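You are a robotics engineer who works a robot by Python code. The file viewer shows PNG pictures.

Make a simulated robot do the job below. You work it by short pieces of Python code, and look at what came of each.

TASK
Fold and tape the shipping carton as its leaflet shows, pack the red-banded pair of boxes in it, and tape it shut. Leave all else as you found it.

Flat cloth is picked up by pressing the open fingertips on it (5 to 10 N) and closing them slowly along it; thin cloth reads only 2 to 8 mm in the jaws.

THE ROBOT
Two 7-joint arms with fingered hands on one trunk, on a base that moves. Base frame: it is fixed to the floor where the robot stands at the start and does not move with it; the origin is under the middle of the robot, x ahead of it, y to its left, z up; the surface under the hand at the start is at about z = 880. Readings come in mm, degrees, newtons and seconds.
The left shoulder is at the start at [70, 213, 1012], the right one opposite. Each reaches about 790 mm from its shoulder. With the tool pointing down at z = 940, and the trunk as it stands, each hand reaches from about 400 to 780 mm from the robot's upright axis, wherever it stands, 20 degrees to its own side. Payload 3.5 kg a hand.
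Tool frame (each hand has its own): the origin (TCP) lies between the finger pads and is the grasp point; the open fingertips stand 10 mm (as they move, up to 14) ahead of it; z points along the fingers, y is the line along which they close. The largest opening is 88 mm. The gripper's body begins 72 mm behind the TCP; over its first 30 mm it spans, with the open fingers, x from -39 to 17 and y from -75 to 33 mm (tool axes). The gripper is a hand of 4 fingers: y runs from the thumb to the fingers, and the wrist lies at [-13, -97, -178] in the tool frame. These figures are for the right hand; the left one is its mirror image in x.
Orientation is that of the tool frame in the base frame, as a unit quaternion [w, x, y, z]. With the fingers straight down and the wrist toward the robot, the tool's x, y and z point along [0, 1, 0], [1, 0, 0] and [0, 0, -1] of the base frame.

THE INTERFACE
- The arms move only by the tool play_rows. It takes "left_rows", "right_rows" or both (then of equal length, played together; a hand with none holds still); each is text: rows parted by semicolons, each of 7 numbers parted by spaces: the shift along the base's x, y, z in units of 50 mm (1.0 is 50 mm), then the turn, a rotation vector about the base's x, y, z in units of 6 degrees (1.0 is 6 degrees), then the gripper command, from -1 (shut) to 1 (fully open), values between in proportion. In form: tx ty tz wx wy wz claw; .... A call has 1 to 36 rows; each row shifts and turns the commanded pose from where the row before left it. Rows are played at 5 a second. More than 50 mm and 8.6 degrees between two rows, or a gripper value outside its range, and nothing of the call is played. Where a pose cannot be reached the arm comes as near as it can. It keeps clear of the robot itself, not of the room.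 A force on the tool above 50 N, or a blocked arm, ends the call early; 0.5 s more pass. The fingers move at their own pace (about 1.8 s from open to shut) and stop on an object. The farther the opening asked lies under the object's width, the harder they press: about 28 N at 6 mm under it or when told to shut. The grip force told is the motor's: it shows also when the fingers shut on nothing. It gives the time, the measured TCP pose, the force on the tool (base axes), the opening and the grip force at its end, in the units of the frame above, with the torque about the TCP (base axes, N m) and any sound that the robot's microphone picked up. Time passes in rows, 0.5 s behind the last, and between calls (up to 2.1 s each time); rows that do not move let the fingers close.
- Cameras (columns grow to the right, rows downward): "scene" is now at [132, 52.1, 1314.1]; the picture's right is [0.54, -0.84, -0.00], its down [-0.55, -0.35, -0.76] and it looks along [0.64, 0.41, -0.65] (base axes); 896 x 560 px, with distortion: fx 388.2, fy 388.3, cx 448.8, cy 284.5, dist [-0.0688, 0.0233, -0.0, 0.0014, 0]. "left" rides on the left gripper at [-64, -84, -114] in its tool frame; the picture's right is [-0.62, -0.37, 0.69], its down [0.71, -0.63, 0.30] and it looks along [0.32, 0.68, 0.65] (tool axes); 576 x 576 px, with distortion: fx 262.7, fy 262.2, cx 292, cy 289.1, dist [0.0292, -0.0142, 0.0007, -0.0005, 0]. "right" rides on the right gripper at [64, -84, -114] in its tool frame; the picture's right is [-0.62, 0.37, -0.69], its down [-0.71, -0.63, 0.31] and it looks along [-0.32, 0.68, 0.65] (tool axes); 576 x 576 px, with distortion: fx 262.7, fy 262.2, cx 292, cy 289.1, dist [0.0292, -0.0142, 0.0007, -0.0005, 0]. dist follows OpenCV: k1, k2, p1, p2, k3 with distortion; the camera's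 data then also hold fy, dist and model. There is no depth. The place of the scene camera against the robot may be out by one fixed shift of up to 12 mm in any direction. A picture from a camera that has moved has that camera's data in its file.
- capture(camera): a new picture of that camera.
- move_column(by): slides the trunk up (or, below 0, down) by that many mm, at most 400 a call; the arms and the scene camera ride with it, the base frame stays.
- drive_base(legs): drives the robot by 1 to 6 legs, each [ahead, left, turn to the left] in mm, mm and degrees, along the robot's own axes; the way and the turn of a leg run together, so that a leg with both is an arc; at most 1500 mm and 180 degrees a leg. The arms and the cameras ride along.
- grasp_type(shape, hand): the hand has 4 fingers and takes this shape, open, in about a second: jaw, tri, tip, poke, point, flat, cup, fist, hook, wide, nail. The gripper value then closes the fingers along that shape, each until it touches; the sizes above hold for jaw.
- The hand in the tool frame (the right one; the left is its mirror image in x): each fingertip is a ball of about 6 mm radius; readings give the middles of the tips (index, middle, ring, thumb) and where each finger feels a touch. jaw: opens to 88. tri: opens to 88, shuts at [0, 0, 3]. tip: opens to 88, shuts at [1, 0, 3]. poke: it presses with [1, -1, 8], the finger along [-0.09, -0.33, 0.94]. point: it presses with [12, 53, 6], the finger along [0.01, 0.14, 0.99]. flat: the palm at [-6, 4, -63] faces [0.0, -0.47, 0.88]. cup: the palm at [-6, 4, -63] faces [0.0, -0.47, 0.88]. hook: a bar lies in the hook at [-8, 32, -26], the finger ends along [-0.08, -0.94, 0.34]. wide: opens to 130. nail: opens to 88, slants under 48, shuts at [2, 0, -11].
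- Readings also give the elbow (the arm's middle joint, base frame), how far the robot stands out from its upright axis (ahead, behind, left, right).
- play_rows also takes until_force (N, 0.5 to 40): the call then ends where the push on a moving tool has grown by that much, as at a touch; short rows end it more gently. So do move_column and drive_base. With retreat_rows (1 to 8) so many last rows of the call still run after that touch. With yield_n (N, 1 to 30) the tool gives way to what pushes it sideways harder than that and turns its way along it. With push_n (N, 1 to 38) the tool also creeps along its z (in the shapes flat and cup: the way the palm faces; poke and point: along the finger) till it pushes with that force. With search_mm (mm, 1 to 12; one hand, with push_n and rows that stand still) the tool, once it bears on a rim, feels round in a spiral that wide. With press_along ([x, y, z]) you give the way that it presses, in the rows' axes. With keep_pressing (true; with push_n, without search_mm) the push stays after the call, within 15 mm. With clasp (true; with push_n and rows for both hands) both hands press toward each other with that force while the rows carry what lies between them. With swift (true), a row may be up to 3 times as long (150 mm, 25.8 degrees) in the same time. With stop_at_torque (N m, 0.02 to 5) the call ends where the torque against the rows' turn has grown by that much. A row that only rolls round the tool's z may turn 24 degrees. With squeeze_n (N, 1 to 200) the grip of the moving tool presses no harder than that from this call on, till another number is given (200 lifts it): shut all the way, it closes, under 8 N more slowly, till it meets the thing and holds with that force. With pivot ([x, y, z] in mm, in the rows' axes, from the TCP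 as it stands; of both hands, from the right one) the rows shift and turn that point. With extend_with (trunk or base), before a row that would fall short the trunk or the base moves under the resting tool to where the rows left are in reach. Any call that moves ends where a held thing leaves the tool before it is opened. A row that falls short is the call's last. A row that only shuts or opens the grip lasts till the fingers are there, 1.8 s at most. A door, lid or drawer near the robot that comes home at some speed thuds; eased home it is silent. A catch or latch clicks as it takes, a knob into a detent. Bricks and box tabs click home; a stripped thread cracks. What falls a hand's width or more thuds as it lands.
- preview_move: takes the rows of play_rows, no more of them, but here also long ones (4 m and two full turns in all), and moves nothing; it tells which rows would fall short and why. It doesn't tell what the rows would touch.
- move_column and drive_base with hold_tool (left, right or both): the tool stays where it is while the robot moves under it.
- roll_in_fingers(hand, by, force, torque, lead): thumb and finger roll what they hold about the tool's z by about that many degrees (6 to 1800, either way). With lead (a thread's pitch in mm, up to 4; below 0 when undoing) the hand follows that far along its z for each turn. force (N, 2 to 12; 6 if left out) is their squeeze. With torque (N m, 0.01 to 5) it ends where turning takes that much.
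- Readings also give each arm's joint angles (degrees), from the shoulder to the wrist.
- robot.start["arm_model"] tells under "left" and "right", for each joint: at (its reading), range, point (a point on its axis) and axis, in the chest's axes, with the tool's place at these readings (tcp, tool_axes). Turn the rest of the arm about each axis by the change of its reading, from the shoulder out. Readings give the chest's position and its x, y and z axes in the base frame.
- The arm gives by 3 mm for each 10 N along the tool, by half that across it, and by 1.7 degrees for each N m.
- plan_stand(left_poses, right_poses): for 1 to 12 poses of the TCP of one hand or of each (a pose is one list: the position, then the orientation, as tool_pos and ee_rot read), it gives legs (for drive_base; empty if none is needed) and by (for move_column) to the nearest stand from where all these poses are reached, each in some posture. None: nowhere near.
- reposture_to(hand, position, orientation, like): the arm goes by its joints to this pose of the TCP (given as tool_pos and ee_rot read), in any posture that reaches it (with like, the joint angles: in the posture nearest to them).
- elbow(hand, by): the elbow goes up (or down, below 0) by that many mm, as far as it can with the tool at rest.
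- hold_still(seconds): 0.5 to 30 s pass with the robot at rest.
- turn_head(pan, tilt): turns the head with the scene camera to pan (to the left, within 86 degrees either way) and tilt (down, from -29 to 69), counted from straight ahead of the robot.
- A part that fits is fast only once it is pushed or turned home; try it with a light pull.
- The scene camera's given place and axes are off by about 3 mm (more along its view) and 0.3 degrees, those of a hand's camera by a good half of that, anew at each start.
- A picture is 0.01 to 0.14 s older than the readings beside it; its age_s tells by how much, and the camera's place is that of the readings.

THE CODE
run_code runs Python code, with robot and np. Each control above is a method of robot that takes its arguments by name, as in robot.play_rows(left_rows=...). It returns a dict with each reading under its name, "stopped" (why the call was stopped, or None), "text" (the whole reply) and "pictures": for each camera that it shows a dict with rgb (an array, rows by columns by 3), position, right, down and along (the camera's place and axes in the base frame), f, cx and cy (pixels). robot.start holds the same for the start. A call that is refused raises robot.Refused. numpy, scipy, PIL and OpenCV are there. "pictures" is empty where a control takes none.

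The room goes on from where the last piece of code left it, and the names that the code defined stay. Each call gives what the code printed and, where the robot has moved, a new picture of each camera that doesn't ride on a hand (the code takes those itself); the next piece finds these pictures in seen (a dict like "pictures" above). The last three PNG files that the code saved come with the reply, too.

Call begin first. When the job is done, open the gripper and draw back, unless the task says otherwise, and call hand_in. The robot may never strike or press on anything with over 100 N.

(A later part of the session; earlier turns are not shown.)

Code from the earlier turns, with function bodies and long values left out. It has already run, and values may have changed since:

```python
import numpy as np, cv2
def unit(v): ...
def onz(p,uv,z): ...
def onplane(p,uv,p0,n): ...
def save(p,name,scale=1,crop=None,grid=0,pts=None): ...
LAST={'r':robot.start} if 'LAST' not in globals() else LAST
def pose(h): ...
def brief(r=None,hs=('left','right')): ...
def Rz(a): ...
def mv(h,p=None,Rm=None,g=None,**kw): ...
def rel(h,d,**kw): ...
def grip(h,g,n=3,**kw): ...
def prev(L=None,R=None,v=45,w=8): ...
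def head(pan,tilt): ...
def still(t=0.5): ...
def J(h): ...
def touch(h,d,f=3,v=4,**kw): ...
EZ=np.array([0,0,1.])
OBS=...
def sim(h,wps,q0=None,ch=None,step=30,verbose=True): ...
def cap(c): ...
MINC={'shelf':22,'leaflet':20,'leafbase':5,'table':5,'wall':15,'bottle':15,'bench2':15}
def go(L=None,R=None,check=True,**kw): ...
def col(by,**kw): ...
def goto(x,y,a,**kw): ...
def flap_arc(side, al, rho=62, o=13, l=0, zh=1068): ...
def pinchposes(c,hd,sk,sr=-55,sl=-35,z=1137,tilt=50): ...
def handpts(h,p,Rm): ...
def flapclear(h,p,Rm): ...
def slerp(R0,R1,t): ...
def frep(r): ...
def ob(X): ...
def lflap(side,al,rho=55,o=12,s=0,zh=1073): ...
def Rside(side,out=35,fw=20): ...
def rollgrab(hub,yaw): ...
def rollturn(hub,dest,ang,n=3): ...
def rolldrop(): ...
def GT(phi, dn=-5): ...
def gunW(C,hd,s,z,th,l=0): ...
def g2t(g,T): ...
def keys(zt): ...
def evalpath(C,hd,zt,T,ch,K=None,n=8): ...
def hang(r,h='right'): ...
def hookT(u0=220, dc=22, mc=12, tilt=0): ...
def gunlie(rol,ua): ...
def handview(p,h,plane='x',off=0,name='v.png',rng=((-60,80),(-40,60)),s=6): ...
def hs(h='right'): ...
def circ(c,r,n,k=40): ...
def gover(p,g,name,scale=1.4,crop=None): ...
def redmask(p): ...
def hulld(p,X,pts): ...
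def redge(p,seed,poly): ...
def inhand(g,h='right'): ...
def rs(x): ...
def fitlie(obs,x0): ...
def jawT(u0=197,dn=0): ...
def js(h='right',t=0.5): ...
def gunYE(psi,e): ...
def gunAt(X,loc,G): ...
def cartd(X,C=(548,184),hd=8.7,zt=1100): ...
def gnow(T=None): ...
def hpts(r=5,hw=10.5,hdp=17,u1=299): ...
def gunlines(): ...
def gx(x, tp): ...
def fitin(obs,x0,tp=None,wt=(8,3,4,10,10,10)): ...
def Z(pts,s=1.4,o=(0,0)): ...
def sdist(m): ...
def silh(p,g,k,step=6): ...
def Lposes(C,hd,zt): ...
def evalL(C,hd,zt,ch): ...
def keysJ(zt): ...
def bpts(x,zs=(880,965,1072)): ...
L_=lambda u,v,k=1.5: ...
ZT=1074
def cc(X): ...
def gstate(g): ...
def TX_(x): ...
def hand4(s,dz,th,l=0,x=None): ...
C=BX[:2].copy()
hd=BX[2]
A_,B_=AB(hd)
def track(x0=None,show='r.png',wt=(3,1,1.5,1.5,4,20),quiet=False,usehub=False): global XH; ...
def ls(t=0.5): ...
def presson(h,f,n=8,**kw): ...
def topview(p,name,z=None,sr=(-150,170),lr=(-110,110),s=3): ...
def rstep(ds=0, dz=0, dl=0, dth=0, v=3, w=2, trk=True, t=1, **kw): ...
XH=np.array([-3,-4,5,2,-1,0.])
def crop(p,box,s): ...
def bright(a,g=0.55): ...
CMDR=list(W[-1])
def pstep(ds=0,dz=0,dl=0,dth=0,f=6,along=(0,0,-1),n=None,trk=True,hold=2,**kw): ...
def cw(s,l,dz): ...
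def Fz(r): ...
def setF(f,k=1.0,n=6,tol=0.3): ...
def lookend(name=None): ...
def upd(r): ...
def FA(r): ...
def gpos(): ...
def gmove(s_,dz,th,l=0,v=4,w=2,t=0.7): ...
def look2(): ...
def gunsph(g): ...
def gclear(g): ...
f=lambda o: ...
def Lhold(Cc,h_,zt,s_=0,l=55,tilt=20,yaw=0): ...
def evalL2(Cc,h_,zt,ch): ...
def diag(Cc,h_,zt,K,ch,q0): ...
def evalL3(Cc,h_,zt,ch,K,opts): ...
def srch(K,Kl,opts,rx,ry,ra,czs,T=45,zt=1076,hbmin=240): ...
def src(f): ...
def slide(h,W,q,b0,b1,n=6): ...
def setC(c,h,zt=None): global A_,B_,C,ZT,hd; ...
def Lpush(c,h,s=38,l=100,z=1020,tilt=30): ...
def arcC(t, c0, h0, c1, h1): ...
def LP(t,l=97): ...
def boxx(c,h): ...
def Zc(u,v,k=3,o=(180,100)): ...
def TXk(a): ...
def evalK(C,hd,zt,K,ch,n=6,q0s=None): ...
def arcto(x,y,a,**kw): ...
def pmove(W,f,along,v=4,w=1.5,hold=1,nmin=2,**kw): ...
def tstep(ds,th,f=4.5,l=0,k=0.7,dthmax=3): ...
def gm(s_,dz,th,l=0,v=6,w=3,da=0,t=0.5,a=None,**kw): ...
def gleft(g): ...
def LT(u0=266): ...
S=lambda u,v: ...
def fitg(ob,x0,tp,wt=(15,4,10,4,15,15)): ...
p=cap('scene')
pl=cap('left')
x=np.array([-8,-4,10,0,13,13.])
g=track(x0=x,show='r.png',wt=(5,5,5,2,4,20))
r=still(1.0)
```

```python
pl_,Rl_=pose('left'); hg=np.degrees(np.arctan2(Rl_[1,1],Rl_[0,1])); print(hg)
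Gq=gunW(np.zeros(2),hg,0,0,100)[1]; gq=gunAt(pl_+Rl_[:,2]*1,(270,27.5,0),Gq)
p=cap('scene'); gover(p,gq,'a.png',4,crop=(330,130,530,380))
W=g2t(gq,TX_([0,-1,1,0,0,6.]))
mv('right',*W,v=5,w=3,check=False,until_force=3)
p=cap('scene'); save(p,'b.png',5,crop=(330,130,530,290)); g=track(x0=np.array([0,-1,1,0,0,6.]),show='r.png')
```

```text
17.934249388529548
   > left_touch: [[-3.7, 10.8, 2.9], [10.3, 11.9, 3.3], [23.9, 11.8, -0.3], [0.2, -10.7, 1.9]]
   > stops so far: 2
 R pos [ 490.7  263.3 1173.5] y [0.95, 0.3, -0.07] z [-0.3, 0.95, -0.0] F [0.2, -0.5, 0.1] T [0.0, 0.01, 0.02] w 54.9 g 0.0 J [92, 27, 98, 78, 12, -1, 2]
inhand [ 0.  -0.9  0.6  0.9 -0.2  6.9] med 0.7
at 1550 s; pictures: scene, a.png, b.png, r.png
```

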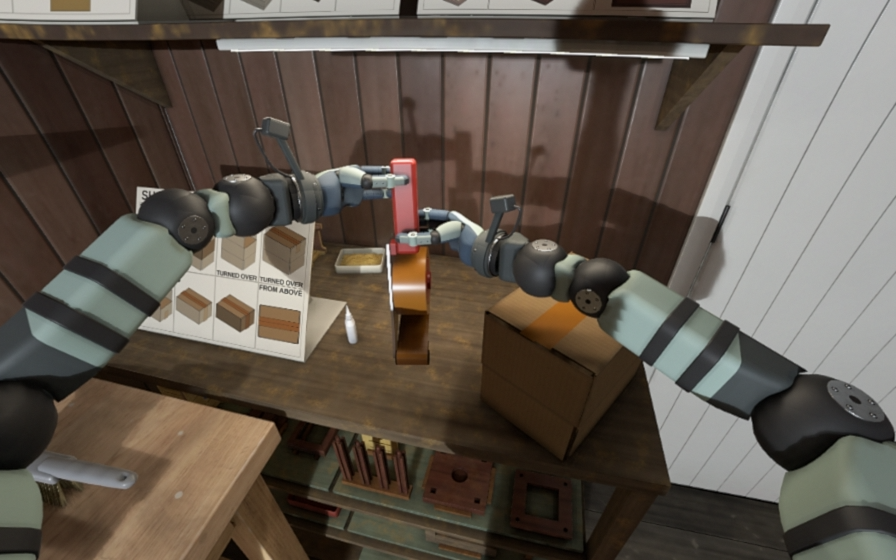

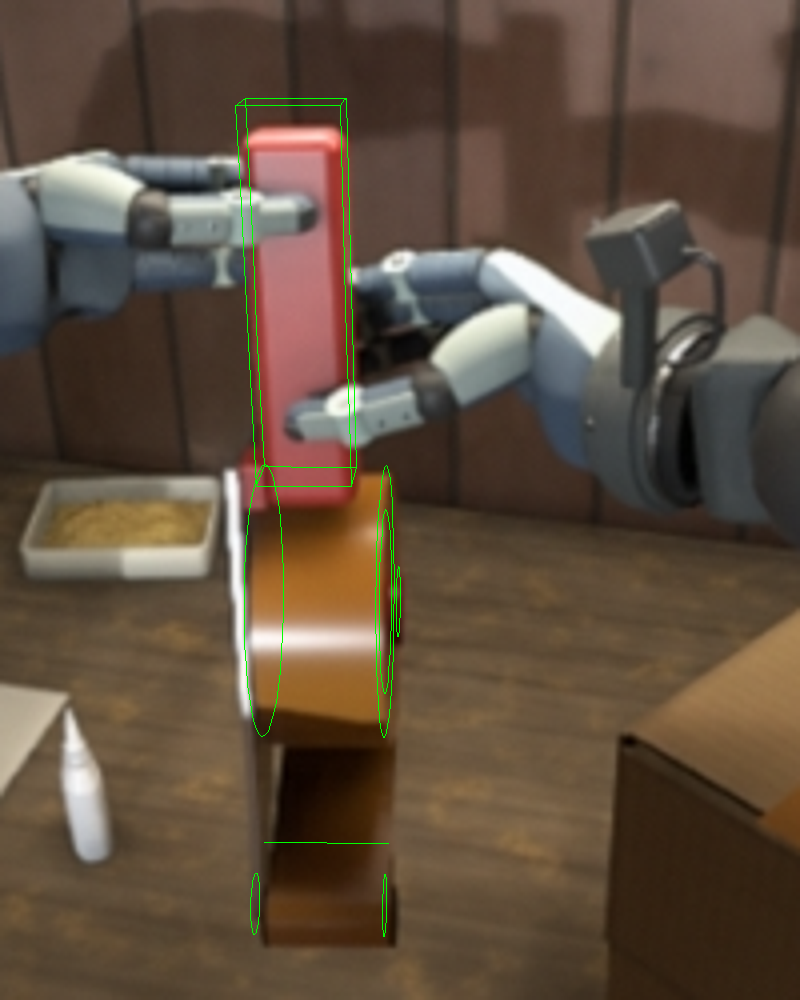

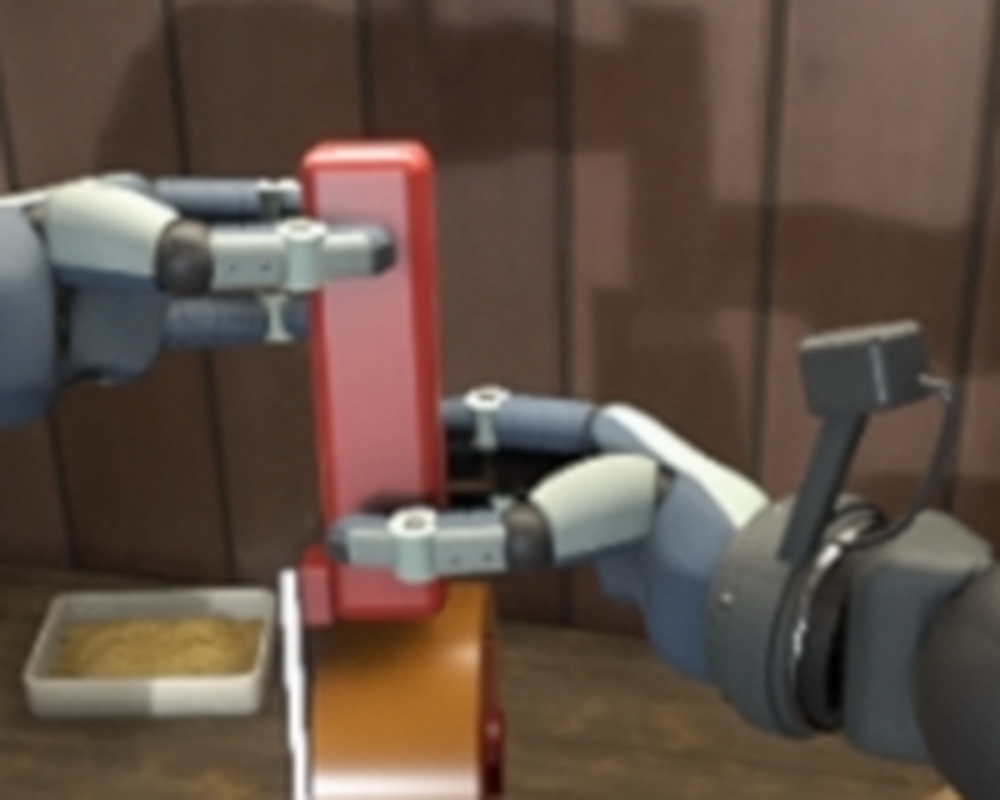

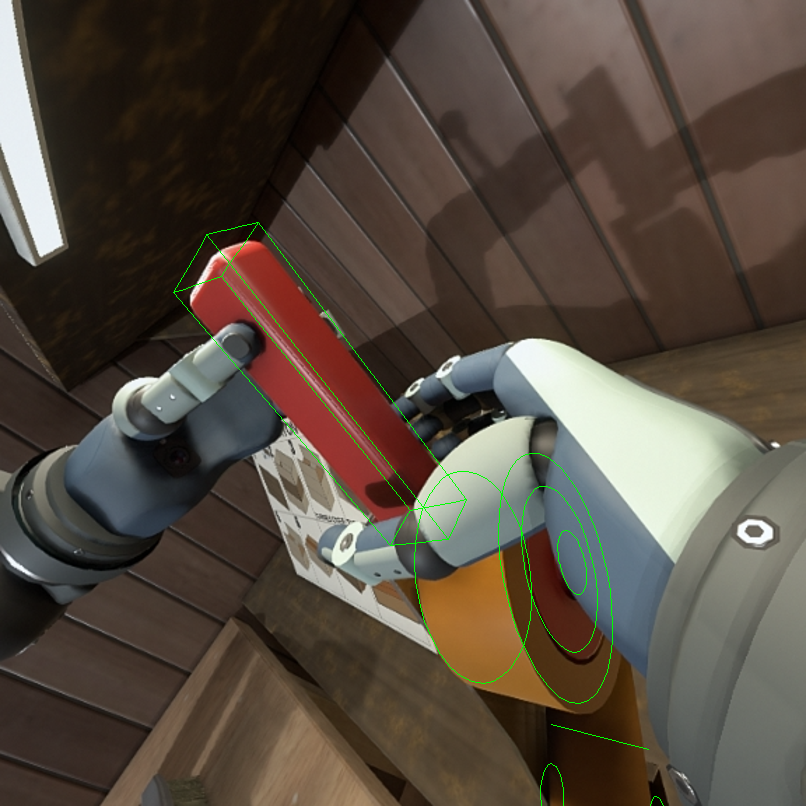

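```python
p0,R0=pose('right'); mv('right',p0-R0[:,0]*4-R0[:,2]*1.5,R0,v=3,quiet=True,check=False)
for gv in (-0.1,-0.4): grip('right',gv,n=3,quiet=True,squeeze_n=21)
grip('right',-1,n=6,quiet=True,squeeze_n=21)
r=js('right'); print(r.get('right_touch'),r['left_mean force'])
ok=r.get('right_touch') and all(isinstance(t,list) for t in r['right_touch'])
if ok:
    grip('left',0.35,n=6,quiet=True); js('right',1.0)
    p0,R0=pose('left'); mv('left',p0-R0[:,2]*75,R0,v=10,quiet=True)
    r=js('right'); print(r['left_mean force'])
g=track(x0=np.array([0,-2,2,0,0,8.]),show='r.png'); p=cap('scene'); gover(p,g,'a.png',4,crop=(330,130,530,380))
```

```text
tips [[6, 13, 4], [-9, 14, 2], [-23, 12, 0], [1, -15, 2]] g 21.0 F [-0.31, -0.07, 0.23] T [0.01, 0.0, -0.04]
[[6.0, 11.0, 2.6], [-8.6, 8.9, 2.6], [-23.1, 8.1, -0.5], [-0.5, -11.3, 1.6]] [0.4, -0.06, -0.02]
 tips [[6, 14, 3], [-9, 14, 2], [-23, 12, 0], [0, -15, 2]] g 21.8 F [0.01, 0.1, 0.14] T [0.02, 0.03, 0.05]
 tips [[5, 15, 4], [-9, 14, 4], [-23, 12, 0], [0, -15, 2]] g 21.7 F [0.1, 0.37, 0.26] T [0.03, -0.02, 0.01]
[-0.03, 0.0, -0.15]
inhand [ 0.4 -2.5  1.3  0.7  0.2  6.7] med 0.4
at 1563 s; pictures: scene, r.png, a.png
```

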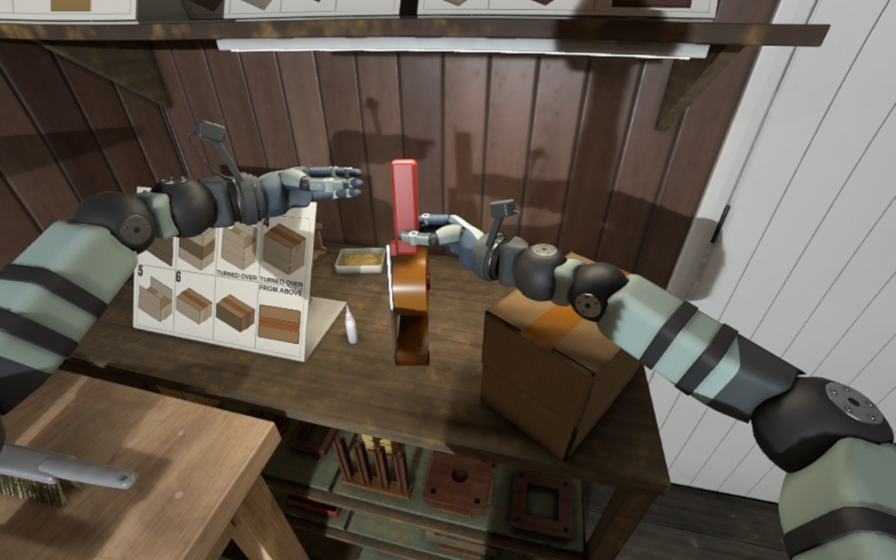

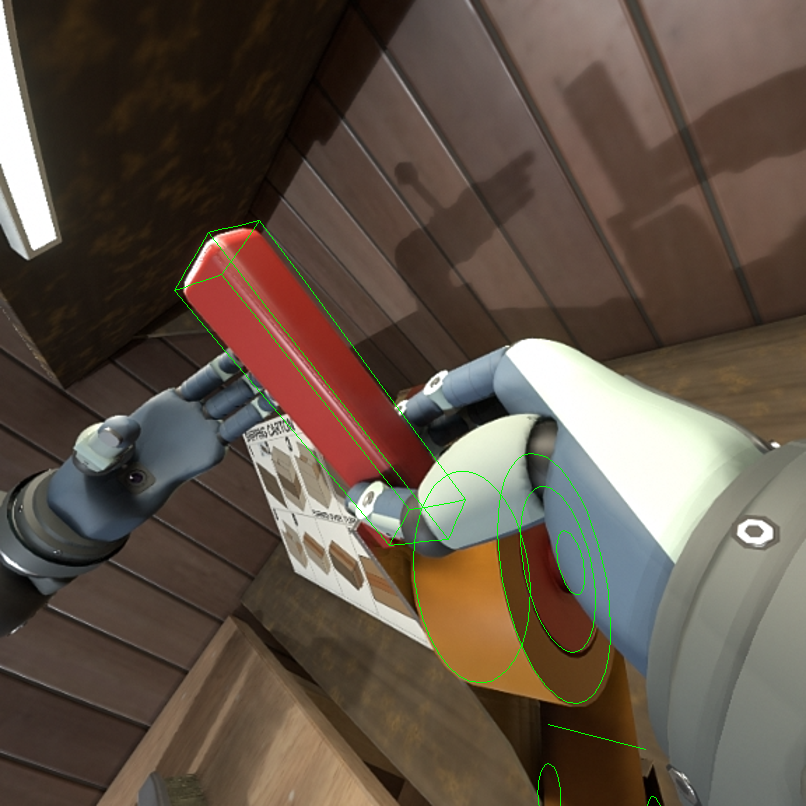

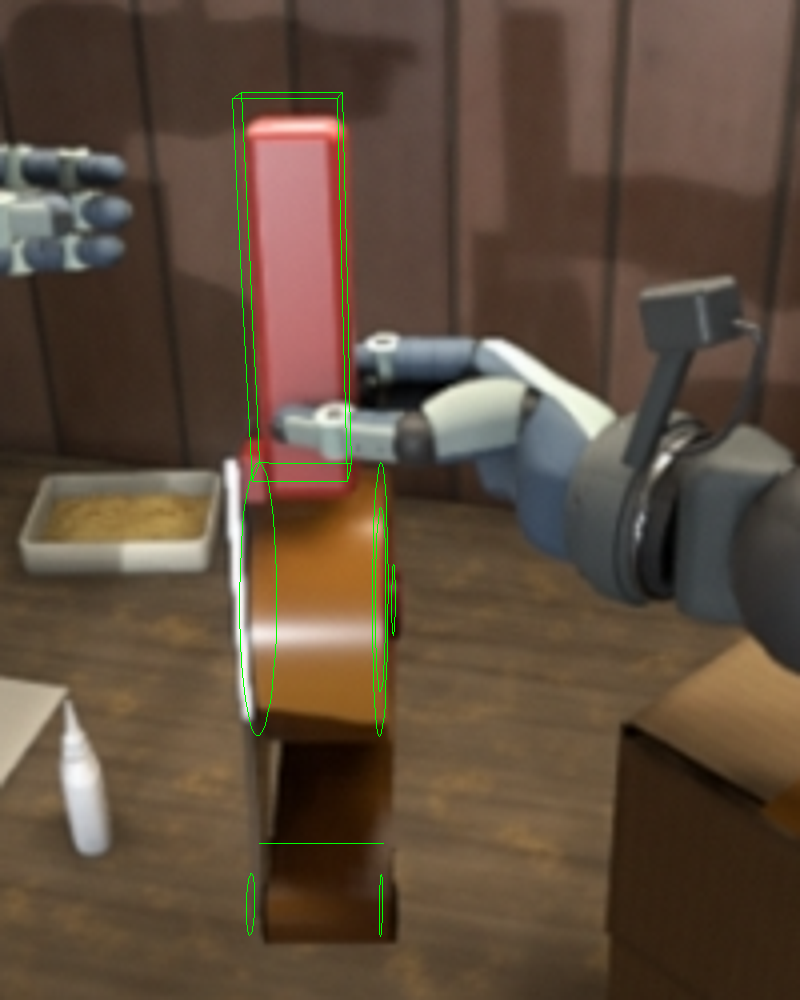

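```python
p=cap('scene'); save(p,'a.png',5,crop=(620,10,840,160))
o,ax,_,_=OBS['wall']
print(onplane(p,(657,128),o,ax[0]),onplane(p,(668,128),o,ax[0]),onz(p,(742,58),1400),onz(p,(725,58),1400))
```

```text
[ 943.2  -95.3 1241.2] [ 945.1 -116.  1242.8] [ 400.7  -53.1 1400. ] [ 391.4  -40.  1400. ]
at 1563 s; pictures: a.png
```

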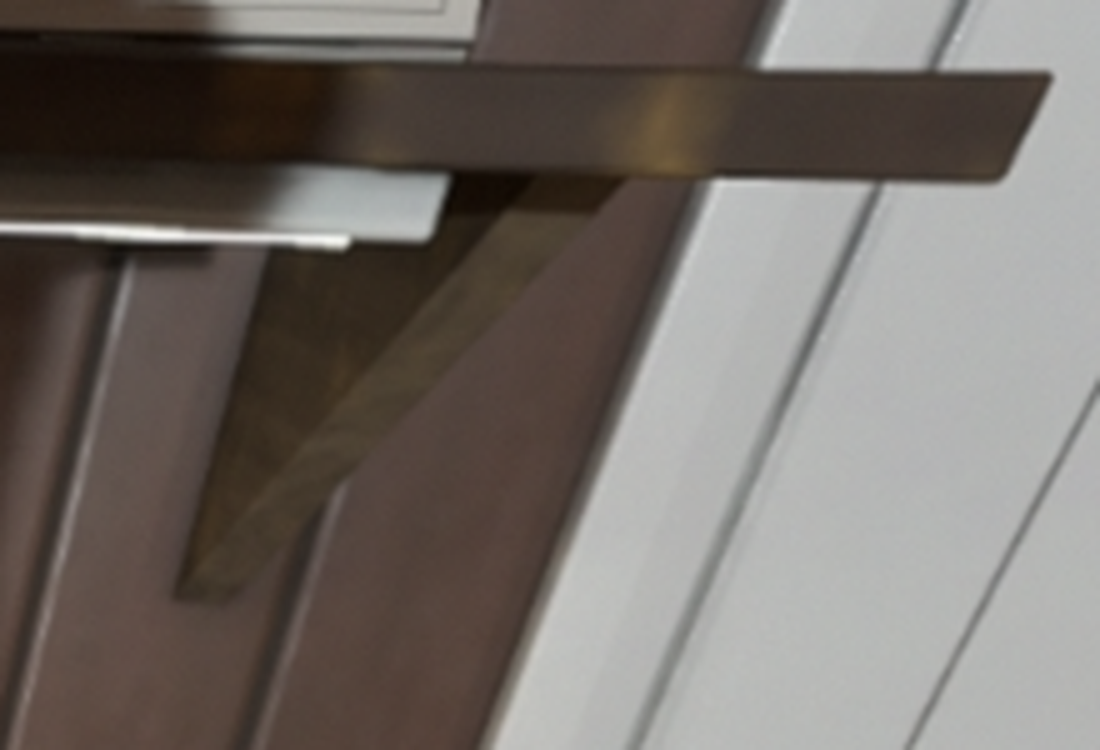

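```python
Bb=np.array([944,-106,1241.]); Bt=onplane(p,(736,45.5),Bb,ax[1]); print(Bt)
d=unit(Bt-Bb); nn=np.cross(ax[1],d); nn=nn if nn[2]>0 else -nn
OBS['bracket']=(Bb,[d,ax[1],nn],(0,-12,0),(np.linalg.norm(Bt-Bb)+40,12,150)); MINC['bracket']=15
for k in [(146,1,112),(160,-5,108),(156,0,130),(160,-25,118),(160,-25,108),(160,-15,98),(160,-5,86),(148,18,152),(165,30,140)]:
    print(k,{a:round(b) for a,b in gclear(gunW(C,hd,k[0],ZT+k[1],k[2])).items() if b<60})
```

```text
[ 713.4 -127.  1398.2]
(146, 1, 112) {'shelf': 55, 'bracket': 1}
(160, -5, 108) {'shelf': 52, 'bracket': 1}
(156, 0, 130) {'bracket': 28}
(160, -25, 118) {'bracket': 20}
(160, -25, 108) {'bracket': 17}
(160, -15, 98) {'shelf': 47, 'bracket': 20}
(160, -5, 86) {'shelf': 29, 'bracket': 46}
(148, 18, 152) {'wall': 30}
(165, 30, 140) {'wall': 40, 'bracket': 43}
at 1563 s; pictures: none, as the robot has not moved
```

```python
col(88,hold_tool='both')
G1=gunW(np.array([430,215.]),10,0,1105,62); G0=gunW(np.array([432,240.]),15,0,1040,85)
WLd=Lhold(np.array([430,320.]),10,1135,0,55,20,10)
p0,R0=pose('left'); mid=(np.array([440,370,1210.]),slerp(R0,WLd[1],0.5))
go(L=[mid,WLd],v=20,w=6,quiet=True); grip('left',-1,n=6,quiet=True,squeeze_n=200)
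go(R=[g2t(g_,TX_(XH)) for g_ in (G0,G1)],v=10,w=3,quiet=True); r=js(); brief(); print(r['right_grasp_force'])
g=track(show=None)
```

```text
> right_touch: [[6.3, 13.1, 4.0], [-8.8, 10.4, 4.3], [-21.8, 8.2, 0.0], [0.1, -11.3, 2.7]]
   > stops so far: 2
chest [-106.6, -3.4, 1210.7] [-777.0, 63.0]
   > left hand out of reach, approached as far as the arm can: row 14 (row 14: the arm would meet the robot's body; short by 7.0 mm and 6.0 degrees)
   > right_touch: [[4.2, 10.2, 2.6], [-7.8, 10.1, 4.0], [-23.0, 7.6, 0.0], [0.1, -10.7, 2.1]]
   > stops so far: 2
 L pos [ 438.5  373.  1192.5] y [0.77, -0.47, 0.44] z [-0.05, -0.72, -0.69] F [-0.1, 0.0, -0.3] T [0.02, -0.02, 0.01] w 58.2 g 0.1 J [98, 24, 72, 17, -1, -91, -49]
Traceback (most recent call last):
  File "code243", line 5, in <module>
    go(L=[mid,WLd],v=20,w=6,quiet=True); grip('left',-1,n=6,quiet=True,squeeze_n=200)
    ~~^^^^^^^^^^^^^^^^^^^^^^^^^^^^^^^^^
  File "code51", line 15, in go
    return _go0(L=L,R=R,**kw)
  File "code26", line 11, in play
    if r['short'] and STRICT: raise RuntimeError('fell short')
                              ^^^^^^^^^^^^^^^^^^^^^^^^^^^^^^^^
RuntimeError: fell short
at 1568 s; pictures: scene
```

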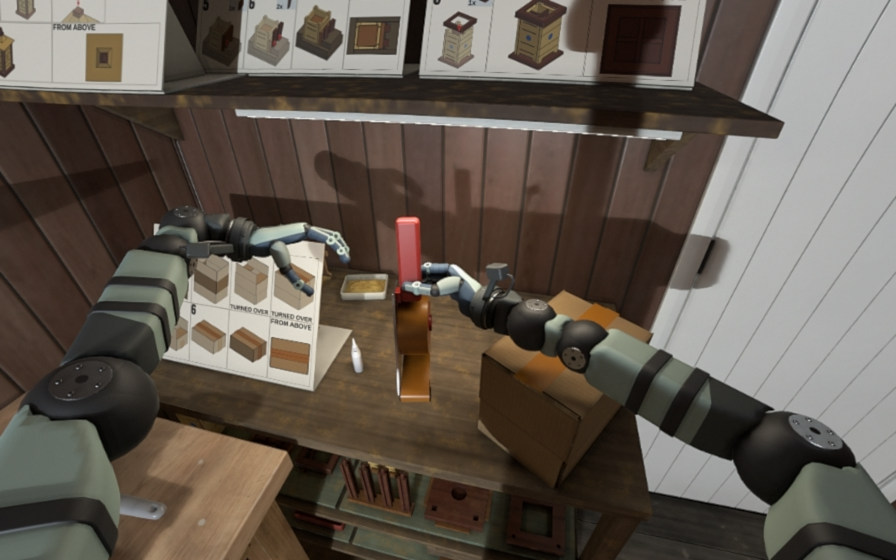

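```python
def atstand(W,b):
    # pose now that rides to W when the base gets to b
    bx_,by_,ba=LAST['r']['robot x, y, heading']; Rr=Rz(ba-b[2])
    return np.array([bx_,by_,0])+Rr@(W[0]-np.array([b[0],b[1],0])),Rr@W[1]
B1=(45,-275,20)
W=Lhold(C,hd,ZT+55,-20,62,20,30); WLd=atstand(W,B1); print(WLd[0])
go(L=[WLd],v=20,w=6,quiet=True); grip('left',-1,n=6,quiet=True,squeeze_n=200)
G1=gunW(np.array([430,205.]),10,0,1105,62); G0=gunW(np.array([432,225.]),15,0,1040,85)
print([gleft(x) for x in (G0,G1)])
go(R=[g2t(g_,TX_(XH)) for g_ in (G0,G1)],v=10,w=3,quiet=True); r=js(); brief(); print(r['right_grasp_force'])
g=track(show=None)
```

```text
[ 400.3  313.9 1136. ]
   > left hand out of reach, approached as far as the arm can: row 1 (row 1: the arm would meet the robot's body; short by 9.0 mm and 5.0 degrees)
   > right_touch: [[5.1, 11.2, 2.9], [-8.5, 9.7, 4.0], [-22.3, 8.6, -0.9], [0.2, -10.6, 2.2]]
   > stops so far: 2
 L pos [ 438.4  373.1 1192.5] y [0.77, -0.47, 0.44] z [-0.04, -0.72, -0.69] F [-1.2, 0.0, -0.5] T [0.0, -0.03, 0.0] w 58.2 g 0.2 J [98, 24, 72, 17, -1, -91, -49]
Traceback (most recent call last):
  File "code244", line 7, in <module>
    go(L=[WLd],v=20,w=6,quiet=True); grip('left',-1,n=6,quiet=True,squeeze_n=200)
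    ~~^^^^^^^^^^^^^^^^^^^^^^^^^^^^^
  File "code51", line 15, in go
    return _go0(L=L,R=R,**kw)
  File "code26", line 11, in play
    if r['short'] and STRICT: raise RuntimeError('fell short')
                              ^^^^^^^^^^^^^^^^^^^^^^^^^^^^^^^^
RuntimeError: fell short
at 1568 s; pictures: scene
```

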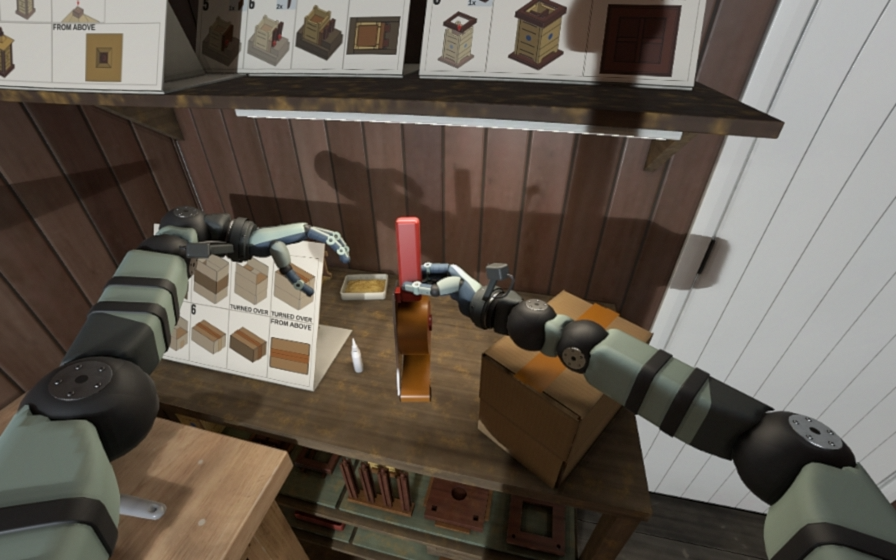

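```python
p0,R0=pose('left')
wps=[(np.array([365,335,1160.]),R0),(np.array([370,325,1145.]),WLd[1]),WLd]
sim('left',wps); prev(L=wps)
```

```text
sim left: err 0 margin 19 q [104, 23, 54, 35, -17, -96, -83] elb [ 125.  393. 1264.] {}
every row is in reach
left fingertips at the last pose, as now bent (base frame): [[392.0, 278.0, 1145.0], [407.0, 278.0, 1145.0], [420.0, 279.0, 1148.0], [396.0, 346.0, 1121.0]]
at 1568 s; pictures: scene
```

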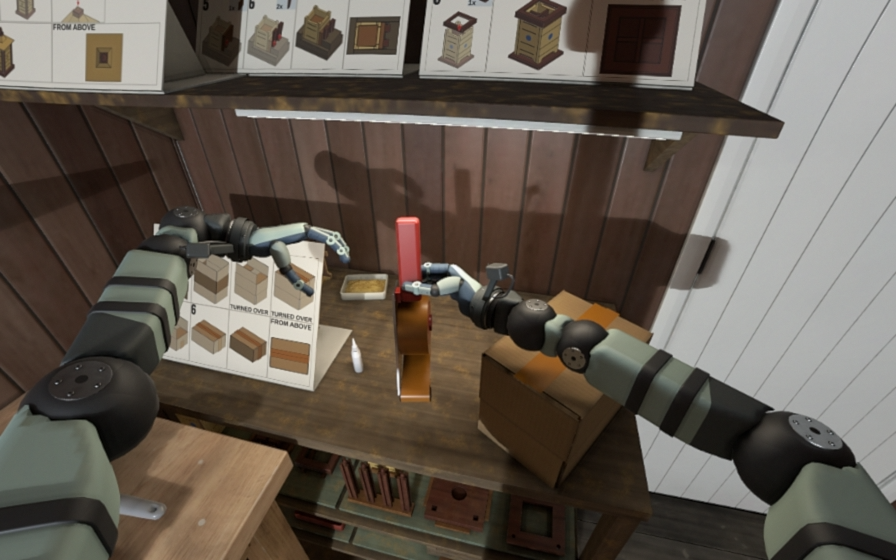

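```python
grip('left',-1,n=7,quiet=True,squeeze_n=200)
go(L=wps[:2],v=20,w=6,quiet=True)
G1=gunW(np.array([430,205.]),10,0,1105,62); G0=gunW(np.array([432,225.]),15,0,1040,85)
print([gleft(x) for x in (G0,G1)])
go(R=[g2t(g_,TX_(XH)) for g_ in (G0,G1)],v=10,w=3,quiet=True); r=js(); brief(); print(r['right_grasp_force'])
g=track(show=None)
```

```text
[82, 75]
 tips [[5, 15, 3], [-10, 13, 3], [-23, 10, -2], [1, -15, 2]] g 21.0 F [0.31, -0.24, -4.13] T [-0.03, 0.2, 0.0]
 L pos [ 366.2  324.2 1144.1] y [0.04, -0.94, 0.35] z [0.0, -0.35, -0.94] F [-0.3, 0.5, 0.0] T [0.0, -0.01, -0.01] w 0.0 g 28.1 J [113, 32, 48, 54, -19, -89, -82]
 R pos [ 364.6  190.5 1293. ] y [0.81, 0.13, 0.57] z [-0.16, 0.99, 0.0] F [0.1, 0.4, -4.4] T [-0.03, 0.2, 0.0] w 15.4 g 21.0 J [85, 44, 94, 118, -21, 23, -41]
21.0
inhand [ 1.3 -1.4  2.6  0.6  0.6 14.9] med 0.9
at 1582 s; pictures: scene
```

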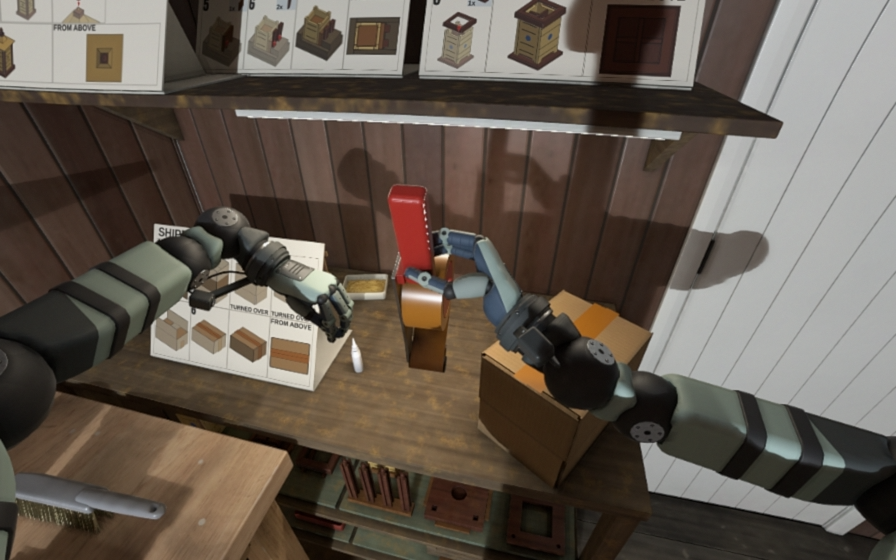

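```python
rel('right',[-10,0,22],v=8,quiet=True); g=track(show=None); print(g[0])
b0=np.array(LAST['r']['robot x, y, heading'])
for t in np.linspace(0,1,5):
    b=b0+(np.array(B1)-b0)*t; Rr=Rz(b[2]-b0[2]); gg=(np.r_[b[:2],0]+Rr@(g[0]-np.r_[b0[:2],0]),Rr@g[1]); print(np.round(gg[0]),{a:round(v) for a,v in gclear(gg).items() if v<90})
goto(*B1); brief(); head(-3,50)
g=track(show=None); gstate(g)
pl=cap('left'); topview(pl,'b.png',z=1075)
```

```text
inhand [ 4.1 -2.7  1.  -0.2  0.1 14.2] med 0.5 [ 391.3  198.8 1123.3]
[ 391.  199. 1123.] {}
[ 429.  136. 1123.] {}
[ 466.   73. 1123.] {}
[ 504.    9. 1123.] {'shelf': 78}
[ 541.  -54. 1123.] {'shelf': 49}
   > right_touch: [[4.9, 11.8, 3.7], [-8.3, 9.4, 3.4], [-22.3, 6.3, -0.7], [-0.9, -12.2, 2.6]]
   > stops so far: 2
base [46.7, -271.3, 20.2] None
 L pos [ 512.7   73.7 1143. ] y [0.07, -0.93, 0.35] z [0.02, -0.35, -0.94] F [0.6, 0.2, 0.4] T [0.02, 0.0, -0.04] w 0.0 g 28.1 J [113, 32, 48, 54, -19, -89, -82]
 R pos [ 504.6  -59.6 1314.7] y [0.81, 0.16, 0.57] z [-0.2, 0.98, 0.0] F [-0.4, 0.7, -4.4] T [-0.02, 0.2, 0.02] w 14.9 g 21.1 J [88, 44, 96, 120, -18, 26, -38]
inhand [ 3.5 -2.5  0.7  0.2 -0.1 13.3] med 1.3  roller s,l,dz [ 28.3 -37.4  50.1] theta 73.0 n tilt(A,Z) [-38.    0.1]
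at 1587 s; pictures: scene, b.png
```

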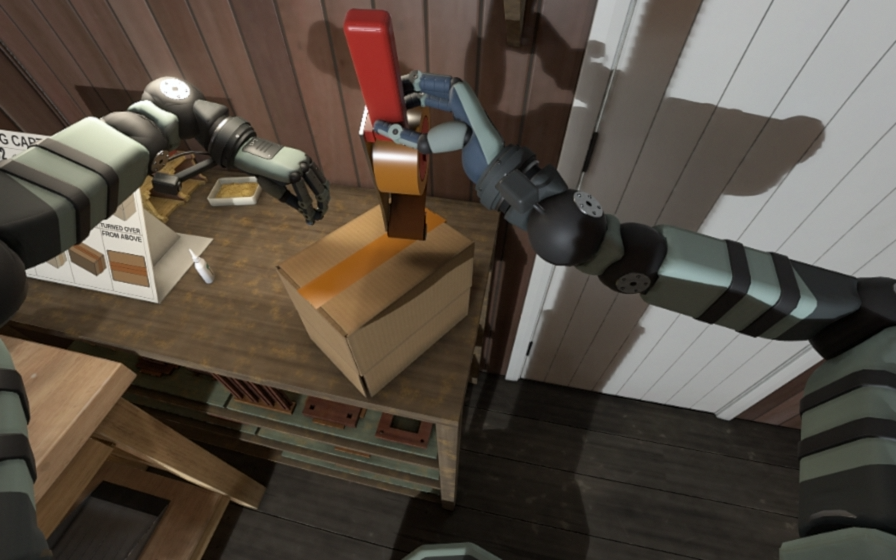

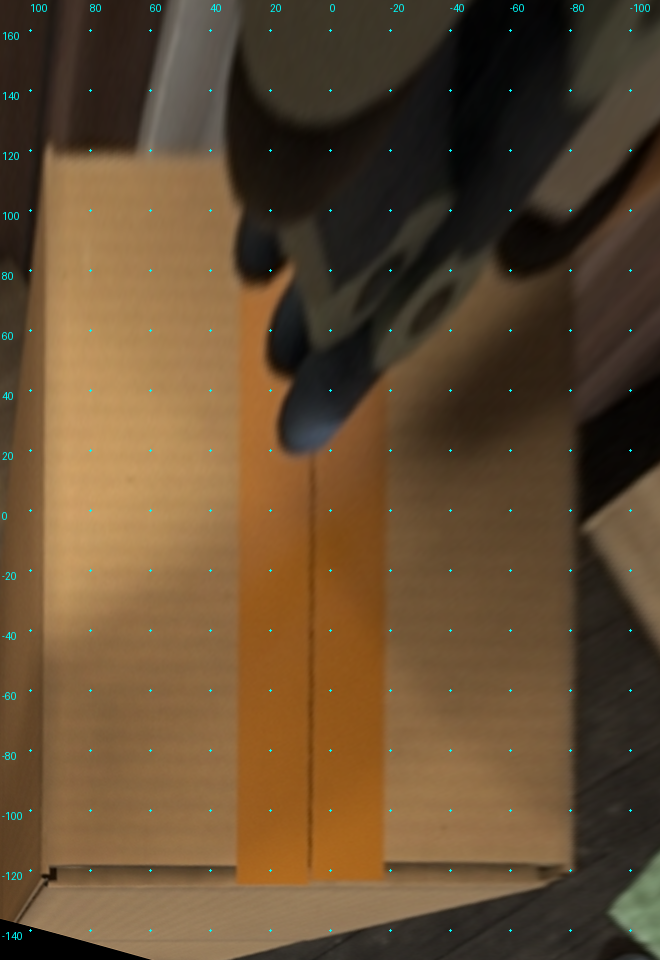

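```python
setC(C+B_[:2]*5.5,hd,1074)
def gpath(K,v=10,w=3,minc=12,go_=True):
    # K: (s,l,dz,theta,inhand)
    Ws=[]; Gs=[gx(XH,pose('right'))]
    for s_,l_,dz,th,a in K:
        x=np.array(XH,float); x[5]=a; Ws.append(hand4(s_,dz,th,l_,x)); Gs.append(gunW(C,hd,s_,ZT+dz,th,l_))
    mc={}
    for g0,g1 in zip(Gs[:-1],Gs[1:]):
        for t in np.linspace(0,1,5):
            for k,val in gclear((g0[0]+(g1[0]-g0[0])*t,slerp(g0[1],g1[1],t))).items(): mc[k]=min(mc.get(k,999),round(val))
    print({k:v_ for k,v_ in mc.items() if v_<60}); assert min(mc.values())>=minc
    if go_:
        r=go(R=Ws,v=v,w=w,check=False,quiet=True); CMDR[:]=list(Ws[-1]); r=ls(); gstate(track(show=None)); print('   J',np.round(J('right')).astype(int).tolist())
    return Ws
gpath([(60,-25,40,58,14),(120,-10,26,60,14),(155,0,10,68,13),(162,0,-8,86,10)])
gpath([(162,0,-25,98,7),(162,0,-36,110,5),(162,0,-36,125,2),(155,0,-45,145,-1)])
W=Lhold(C,hd,1076,-20,58,20,30); mv('left',W[0]+EZ*15,W[1],v=15,w=6,quiet=True)
touch('left',[0,0,-25],f=3,v=4); presson('left',14,press_along=[0,0,-1]); ls()
```

```text
{'shelf': 23, 'bracket': 48}
 L [-56.6, 52.6, 70.3] F [-0.2, 0.4, 0.0]  | R F [0.1, -0.0, -0.2] T [0.06, 0.08, 0.01]
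inhand [ 4.2 -2.6  0.6  0.4  0.1 12.9] med 0.5  roller s,l,dz [151.6   0.   -6.4] theta 88.9 n tilt(A,Z) [0.1 0.1]
   J [68, 27, 117, 98, -23, 53, -55]
{'shelf': 31, 'wall': 34, 'bracket': 22}
 L [-56.2, 52.4, 70.3] F [0.0, -0.1, 0.0]  | R F [-0.2, -0.4, 0.1] T [-0.02, -0.22, 0.02]
inhand [-0.   0.4 -0.4  1.7  2.8  3.3] med 0.3  roller s,l,dz [148.7   6.1 -36.4] theta 149.3 n tilt(A,Z) [1.4 2.7]
   J [76, 26, 130, 55, 44, 22, 27]
   > right_touch: [[5.5, 10.2, 3.0], [-8.3, 9.3, 4.1], [-24.5, 10.5, -1.2], [-0.2, -9.9, 1.7]]
   > stops so far: 2
   > stopped in row 6 (left hand): the force on the tool changed by as much as was asked; the commanded pose now lies on the row's line, as far along as the tool got
 L pos [ 546.8   63.8 1082.9] y [0.06, -0.94, 0.34] z [0.02, -0.34, -0.94] F [-0.3, -0.6, 1.3] T [-0.06, -0.03, 0.0] w 0.0 g 27.7 J [101, 24, 50, 40, -21, -90, -85]
 L [-20.0, 58.1, 9.4] F [0.4, -0.4, 14.9]  | R F [-0.4, -0.4, 0.2] T [0.02, -0.27, -0.01]
at 1608 s; pictures: scene
```

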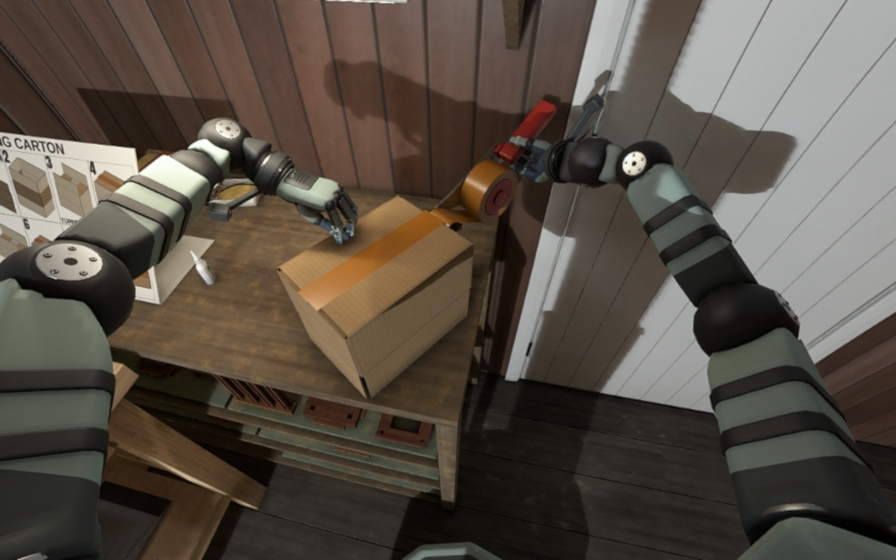

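```python
gm(141,-46,163,a=0,v=5,w=2.5)
h=pstep(f=3,along=-A_,n=5,hold=2)
h=pstep(f=4.5,along=-A_,n=3,hold=2)
```

```text
L [-20.0, 58.1, 9.3] F [0.1, -0.1, 13.7]  | R F [0.0, 0.4, -0.4] T [-0.01, -0.29, 0.03]
inhand [ 0.5 -0.2 -0.9  0.6  2.2  3.8] med 0.4  roller s,l,dz [142.    1.6 -32.6] theta 166.7 n tilt(A,Z) [ 0.  -1.4]
   J [88, 12, 107, 14, 47, -12, 36] [472.5, -378.0, 1208.1]
 L [-20.0, 57.9, 9.3] F [-0.4, -0.3, 14.4]  | R F [1.1, -0.1, -0.2] T [0.0, -0.3, -0.02]
inhand [ 2.4 -1.  -0.2 -0.3  3.5  1.3] med 0.4  roller s,l,dz [135.    5.6 -41.1] theta 164.2 n tilt(A,Z) [ 1.4 -1.8]
   [ heard rip ]
 L [-20.0, 57.8, 9.3] F [-1.5, -0.6, 14.9]  | R F [4.5, 0.5, 0.3] T [-0.02, -0.28, -0.03]
inhand [-0.1 -1.2 -0.4 -0.4  2.7  1.9] med 0.4  roller s,l,dz [132.8   3.6 -38.8] theta 164.7 n tilt(A,Z) [ 0.8 -2.1]
at 1615 s; pictures: scene
```

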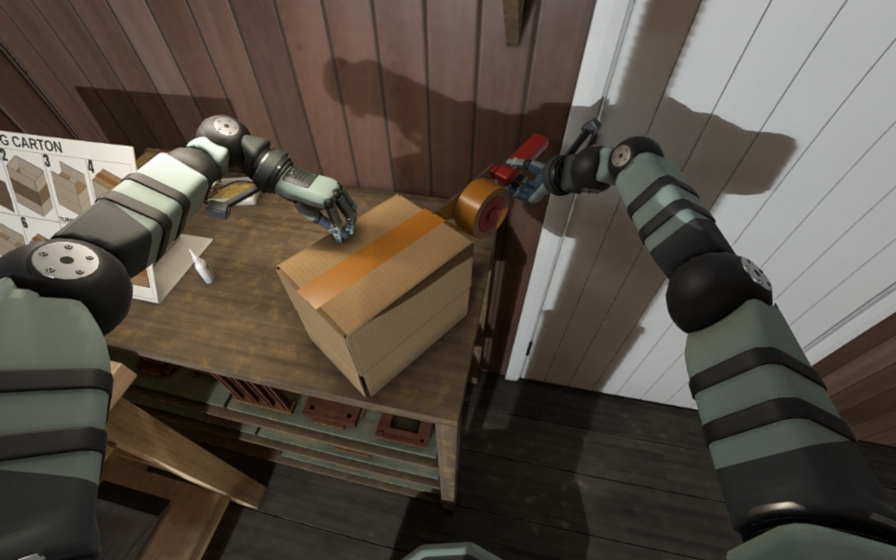

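```python
for i in range(3):
    h=pstep(dz=-7,f=4.5,along=-A_,n=4,hold=1)
    if gpos()[0][2]<-49: break
```

```text
[ heard rip ]
 L [-20.0, 57.8, 9.3] F [-1.8, -0.4, 14.4]  | R F [5.5, 0.3, 0.3] T [0.01, -0.31, 0.0]
inhand [-1.1 -0.7 -0.1 -0.1  2.3  2.5] med 0.4  roller s,l,dz [132.4   2.  -44. ] theta 165.3 n tilt(A,Z) [ 0.5 -2. ]
 L [-20.0, 57.8, 9.3] F [-1.6, -0.5, 14.7]  | R F [4.5, 0.2, 0.3] T [0.01, -0.31, 0.02]
inhand [ 0.3 -0.8 -1.4  0.2  2.5  2.9] med 0.6  roller s,l,dz [133.3   2.5 -49.8] theta 166.0 n tilt(A,Z) [ 0.7 -1.6]
at 1618 s; pictures: scene
```

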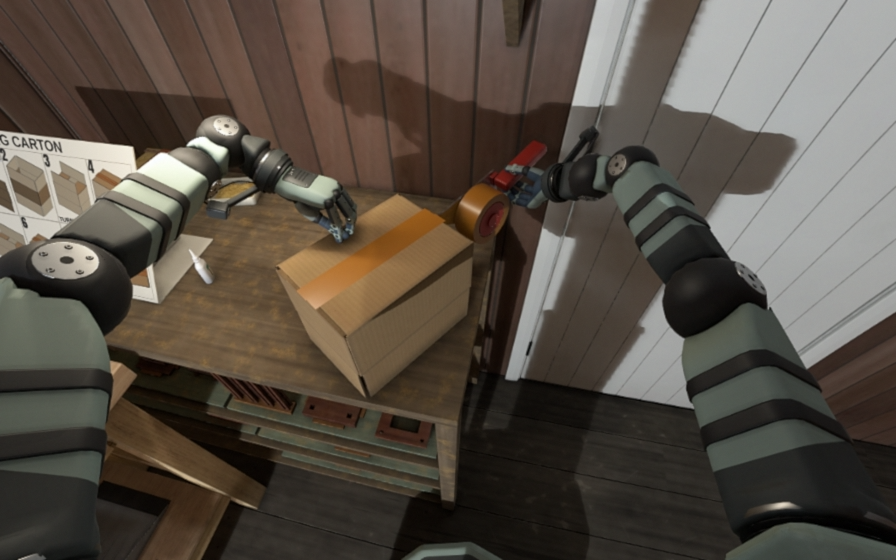

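```python
for i in range(9):
    h=pstep(dz=5,dth=0.9,ds=0.7,f=4.3,along=-A_,n=4,hold=1)
    if gpos()[0][2]>-16: break
```

```text
L [-20.0, 57.9, 9.3] F [-1.4, -0.5, 14.5]  | R F [3.7, -0.1, 0.1] T [0.01, -0.3, 0.01]
inhand [ 0.7 -2.1  0.5 -0.2  2.6  1.5] med 0.4  roller s,l,dz [133.5   2.1 -47.2] theta 165.0 n tilt(A,Z) [ 0.6 -1.9]
 L [-20.0, 57.9, 9.3] F [-1.2, 0.1, 14.2]  | R F [3.9, 0.2, -0.1] T [0.0, -0.37, 0.0]
inhand [ 1.1 -1.3  0.2  0.8  0.7  0.3] med 0.4  roller s,l,dz [134.6  -1.4 -44.8] theta 164.6 n tilt(A,Z) [-1.2 -1.5]
 L [-20.1, 57.9, 9.3] F [-0.8, -0.1, 14.6]  | R F [2.8, -0.3, 0.1] T [0.03, -0.42, 0.06]
inhand [ 2.  -1.3  1.6 -0.   0.5 -1.7] med 0.4  roller s,l,dz [135.2  -2.7 -42. ] theta 163.8 n tilt(A,Z) [-1.6 -2.6]
 L [-20.1, 57.9, 9.3] F [-1.4, -0.4, 15.1]  | R F [4.4, -0.5, -0.2] T [-0.01, -0.43, 0.03]
inhand [ 0.8 -1.3  0.6  0.3  1.1 -3.3] med 0.3  roller s,l,dz [134.9  -0.3 -40.9] theta 162.8 n tilt(A,Z) [-0.9 -2.3]
   [ heard rip ]
 L [-20.0, 57.9, 9.3] F [-1.3, -0.8, 14.2]  | R F [3.8, -0.2, -0.6] T [-0.01, -0.47, 0.03]
inhand [ 0.1  1.  -0.5  0.3  0.5 -3.7] med 0.4  roller s,l,dz [134.1  -2.9 -35.9] theta 163.5 n tilt(A,Z) [-1.5 -1.9]
 L [-20.0, 57.9, 9.3] F [-1.5, -0.6, 14.5]  | R F [4.5, 0.4, -0.0] T [0.02, -0.42, 0.01]
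inhand [ 0.6 -0.9 -0.6 -0.2  1.5 -3.6] med 0.5  roller s,l,dz [133.3  -0.1 -27. ] theta 164.2 n tilt(A,Z) [-0.5 -2.1]
   [ heard rip ]
 L [-20.0, 57.9, 9.3] F [-1.8, -0.8, 14.3]  | R F [4.5, 0.2, -0.4] T [0.01, -0.5, 0.0]
inhand [ 1.  -0.5 -0.4  0.1  2.1 -4.1] med 0.3  roller s,l,dz [133.8   1.4 -20.5] theta 164.8 n tilt(A,Z) [-0.2 -1.7]
 L [-20.1, 57.9, 9.3] F [-1.8, -0.7, 14.7]  | R F [4.3, -0.5, -0.4] T [-0.02, -0.48, -0.01]
inhand [ 2.1 -1.4 -0.  -0.2  2.3 -4.1] med 0.3  roller s,l,dz [133.7   2.6 -12.4] theta 165.3 n tilt(A,Z) [ 0.3 -1.9]
at 1632 s; pictures: scene
```

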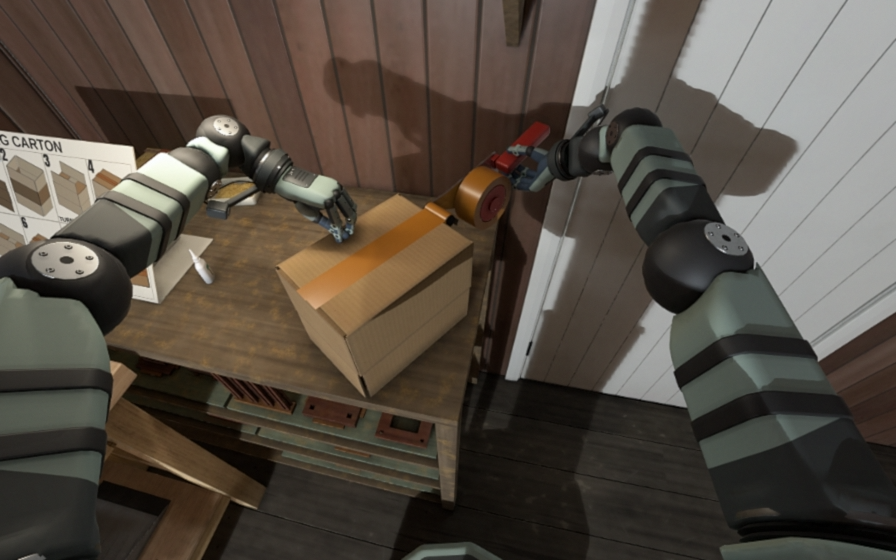

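```python
CMDR[:]=list(pose('right'))
rstep(ds=10,dth=-4,v=3,w=1.5,t=0.5,check=False)
gpath([(155,0,-25,145,3),(162,0,-34,125,5),(162,0,-34,110,8),(162,0,-24,98,10),(164,0,-8,86,12)],v=8,w=3)
gpath([(158,0,12,68,14),(130,0,26,60,14),(84,0,20,62,14)],v=8,w=3)
```

```text
L [-20.2, 57.9, 9.3] F [0.2, -0.6, 14.8]  | R F [0.1, -0.0, -0.4] T [0.03, -0.29, -0.03]
inhand [ 0.8 -0.9 -1.6 -0.2  2.7 -0.7] med 0.3  roller s,l,dz [140.7   0.8 -13.5] theta 165.4 n tilt(A,Z) [ 0.3 -2. ]
{'shelf': 32, 'wall': 18, 'bracket': 21}
   [ heard snap ]
 L [-20.2, 57.8, 9.3] F [0.3, -0.6, 14.8]  | R F [-0.3, 0.2, -0.3] T [-0.02, 0.13, 0.01]
inhand [ 0.6 -2.1 -0.1 -0.1  3.7  8.4] med 0.4  roller s,l,dz [172.    7.6  -8.5] theta 82.4 n tilt(A,Z) [-0.4  1.4]
   J [110, 30, 67, 98, -5, 59, 2]
{'shelf': 23, 'bracket': 54}
 L [-20.4, 58.0, 9.3] F [1.3, -0.6, 14.6]  | R F [0.0, 0.0, 0.0] T [0.01, 0.21, -0.04]
inhand [ 0.9 -0.4 -1.   0.   4.3 11. ] med 0.7  roller s,l,dz [94.8 -2.1 23.9] theta 59.0 n tilt(A,Z) [-0.5 -0. ]
   J [126, 8, 47, 110, -27, 85, -17]
at 1648 s; pictures: scene
```

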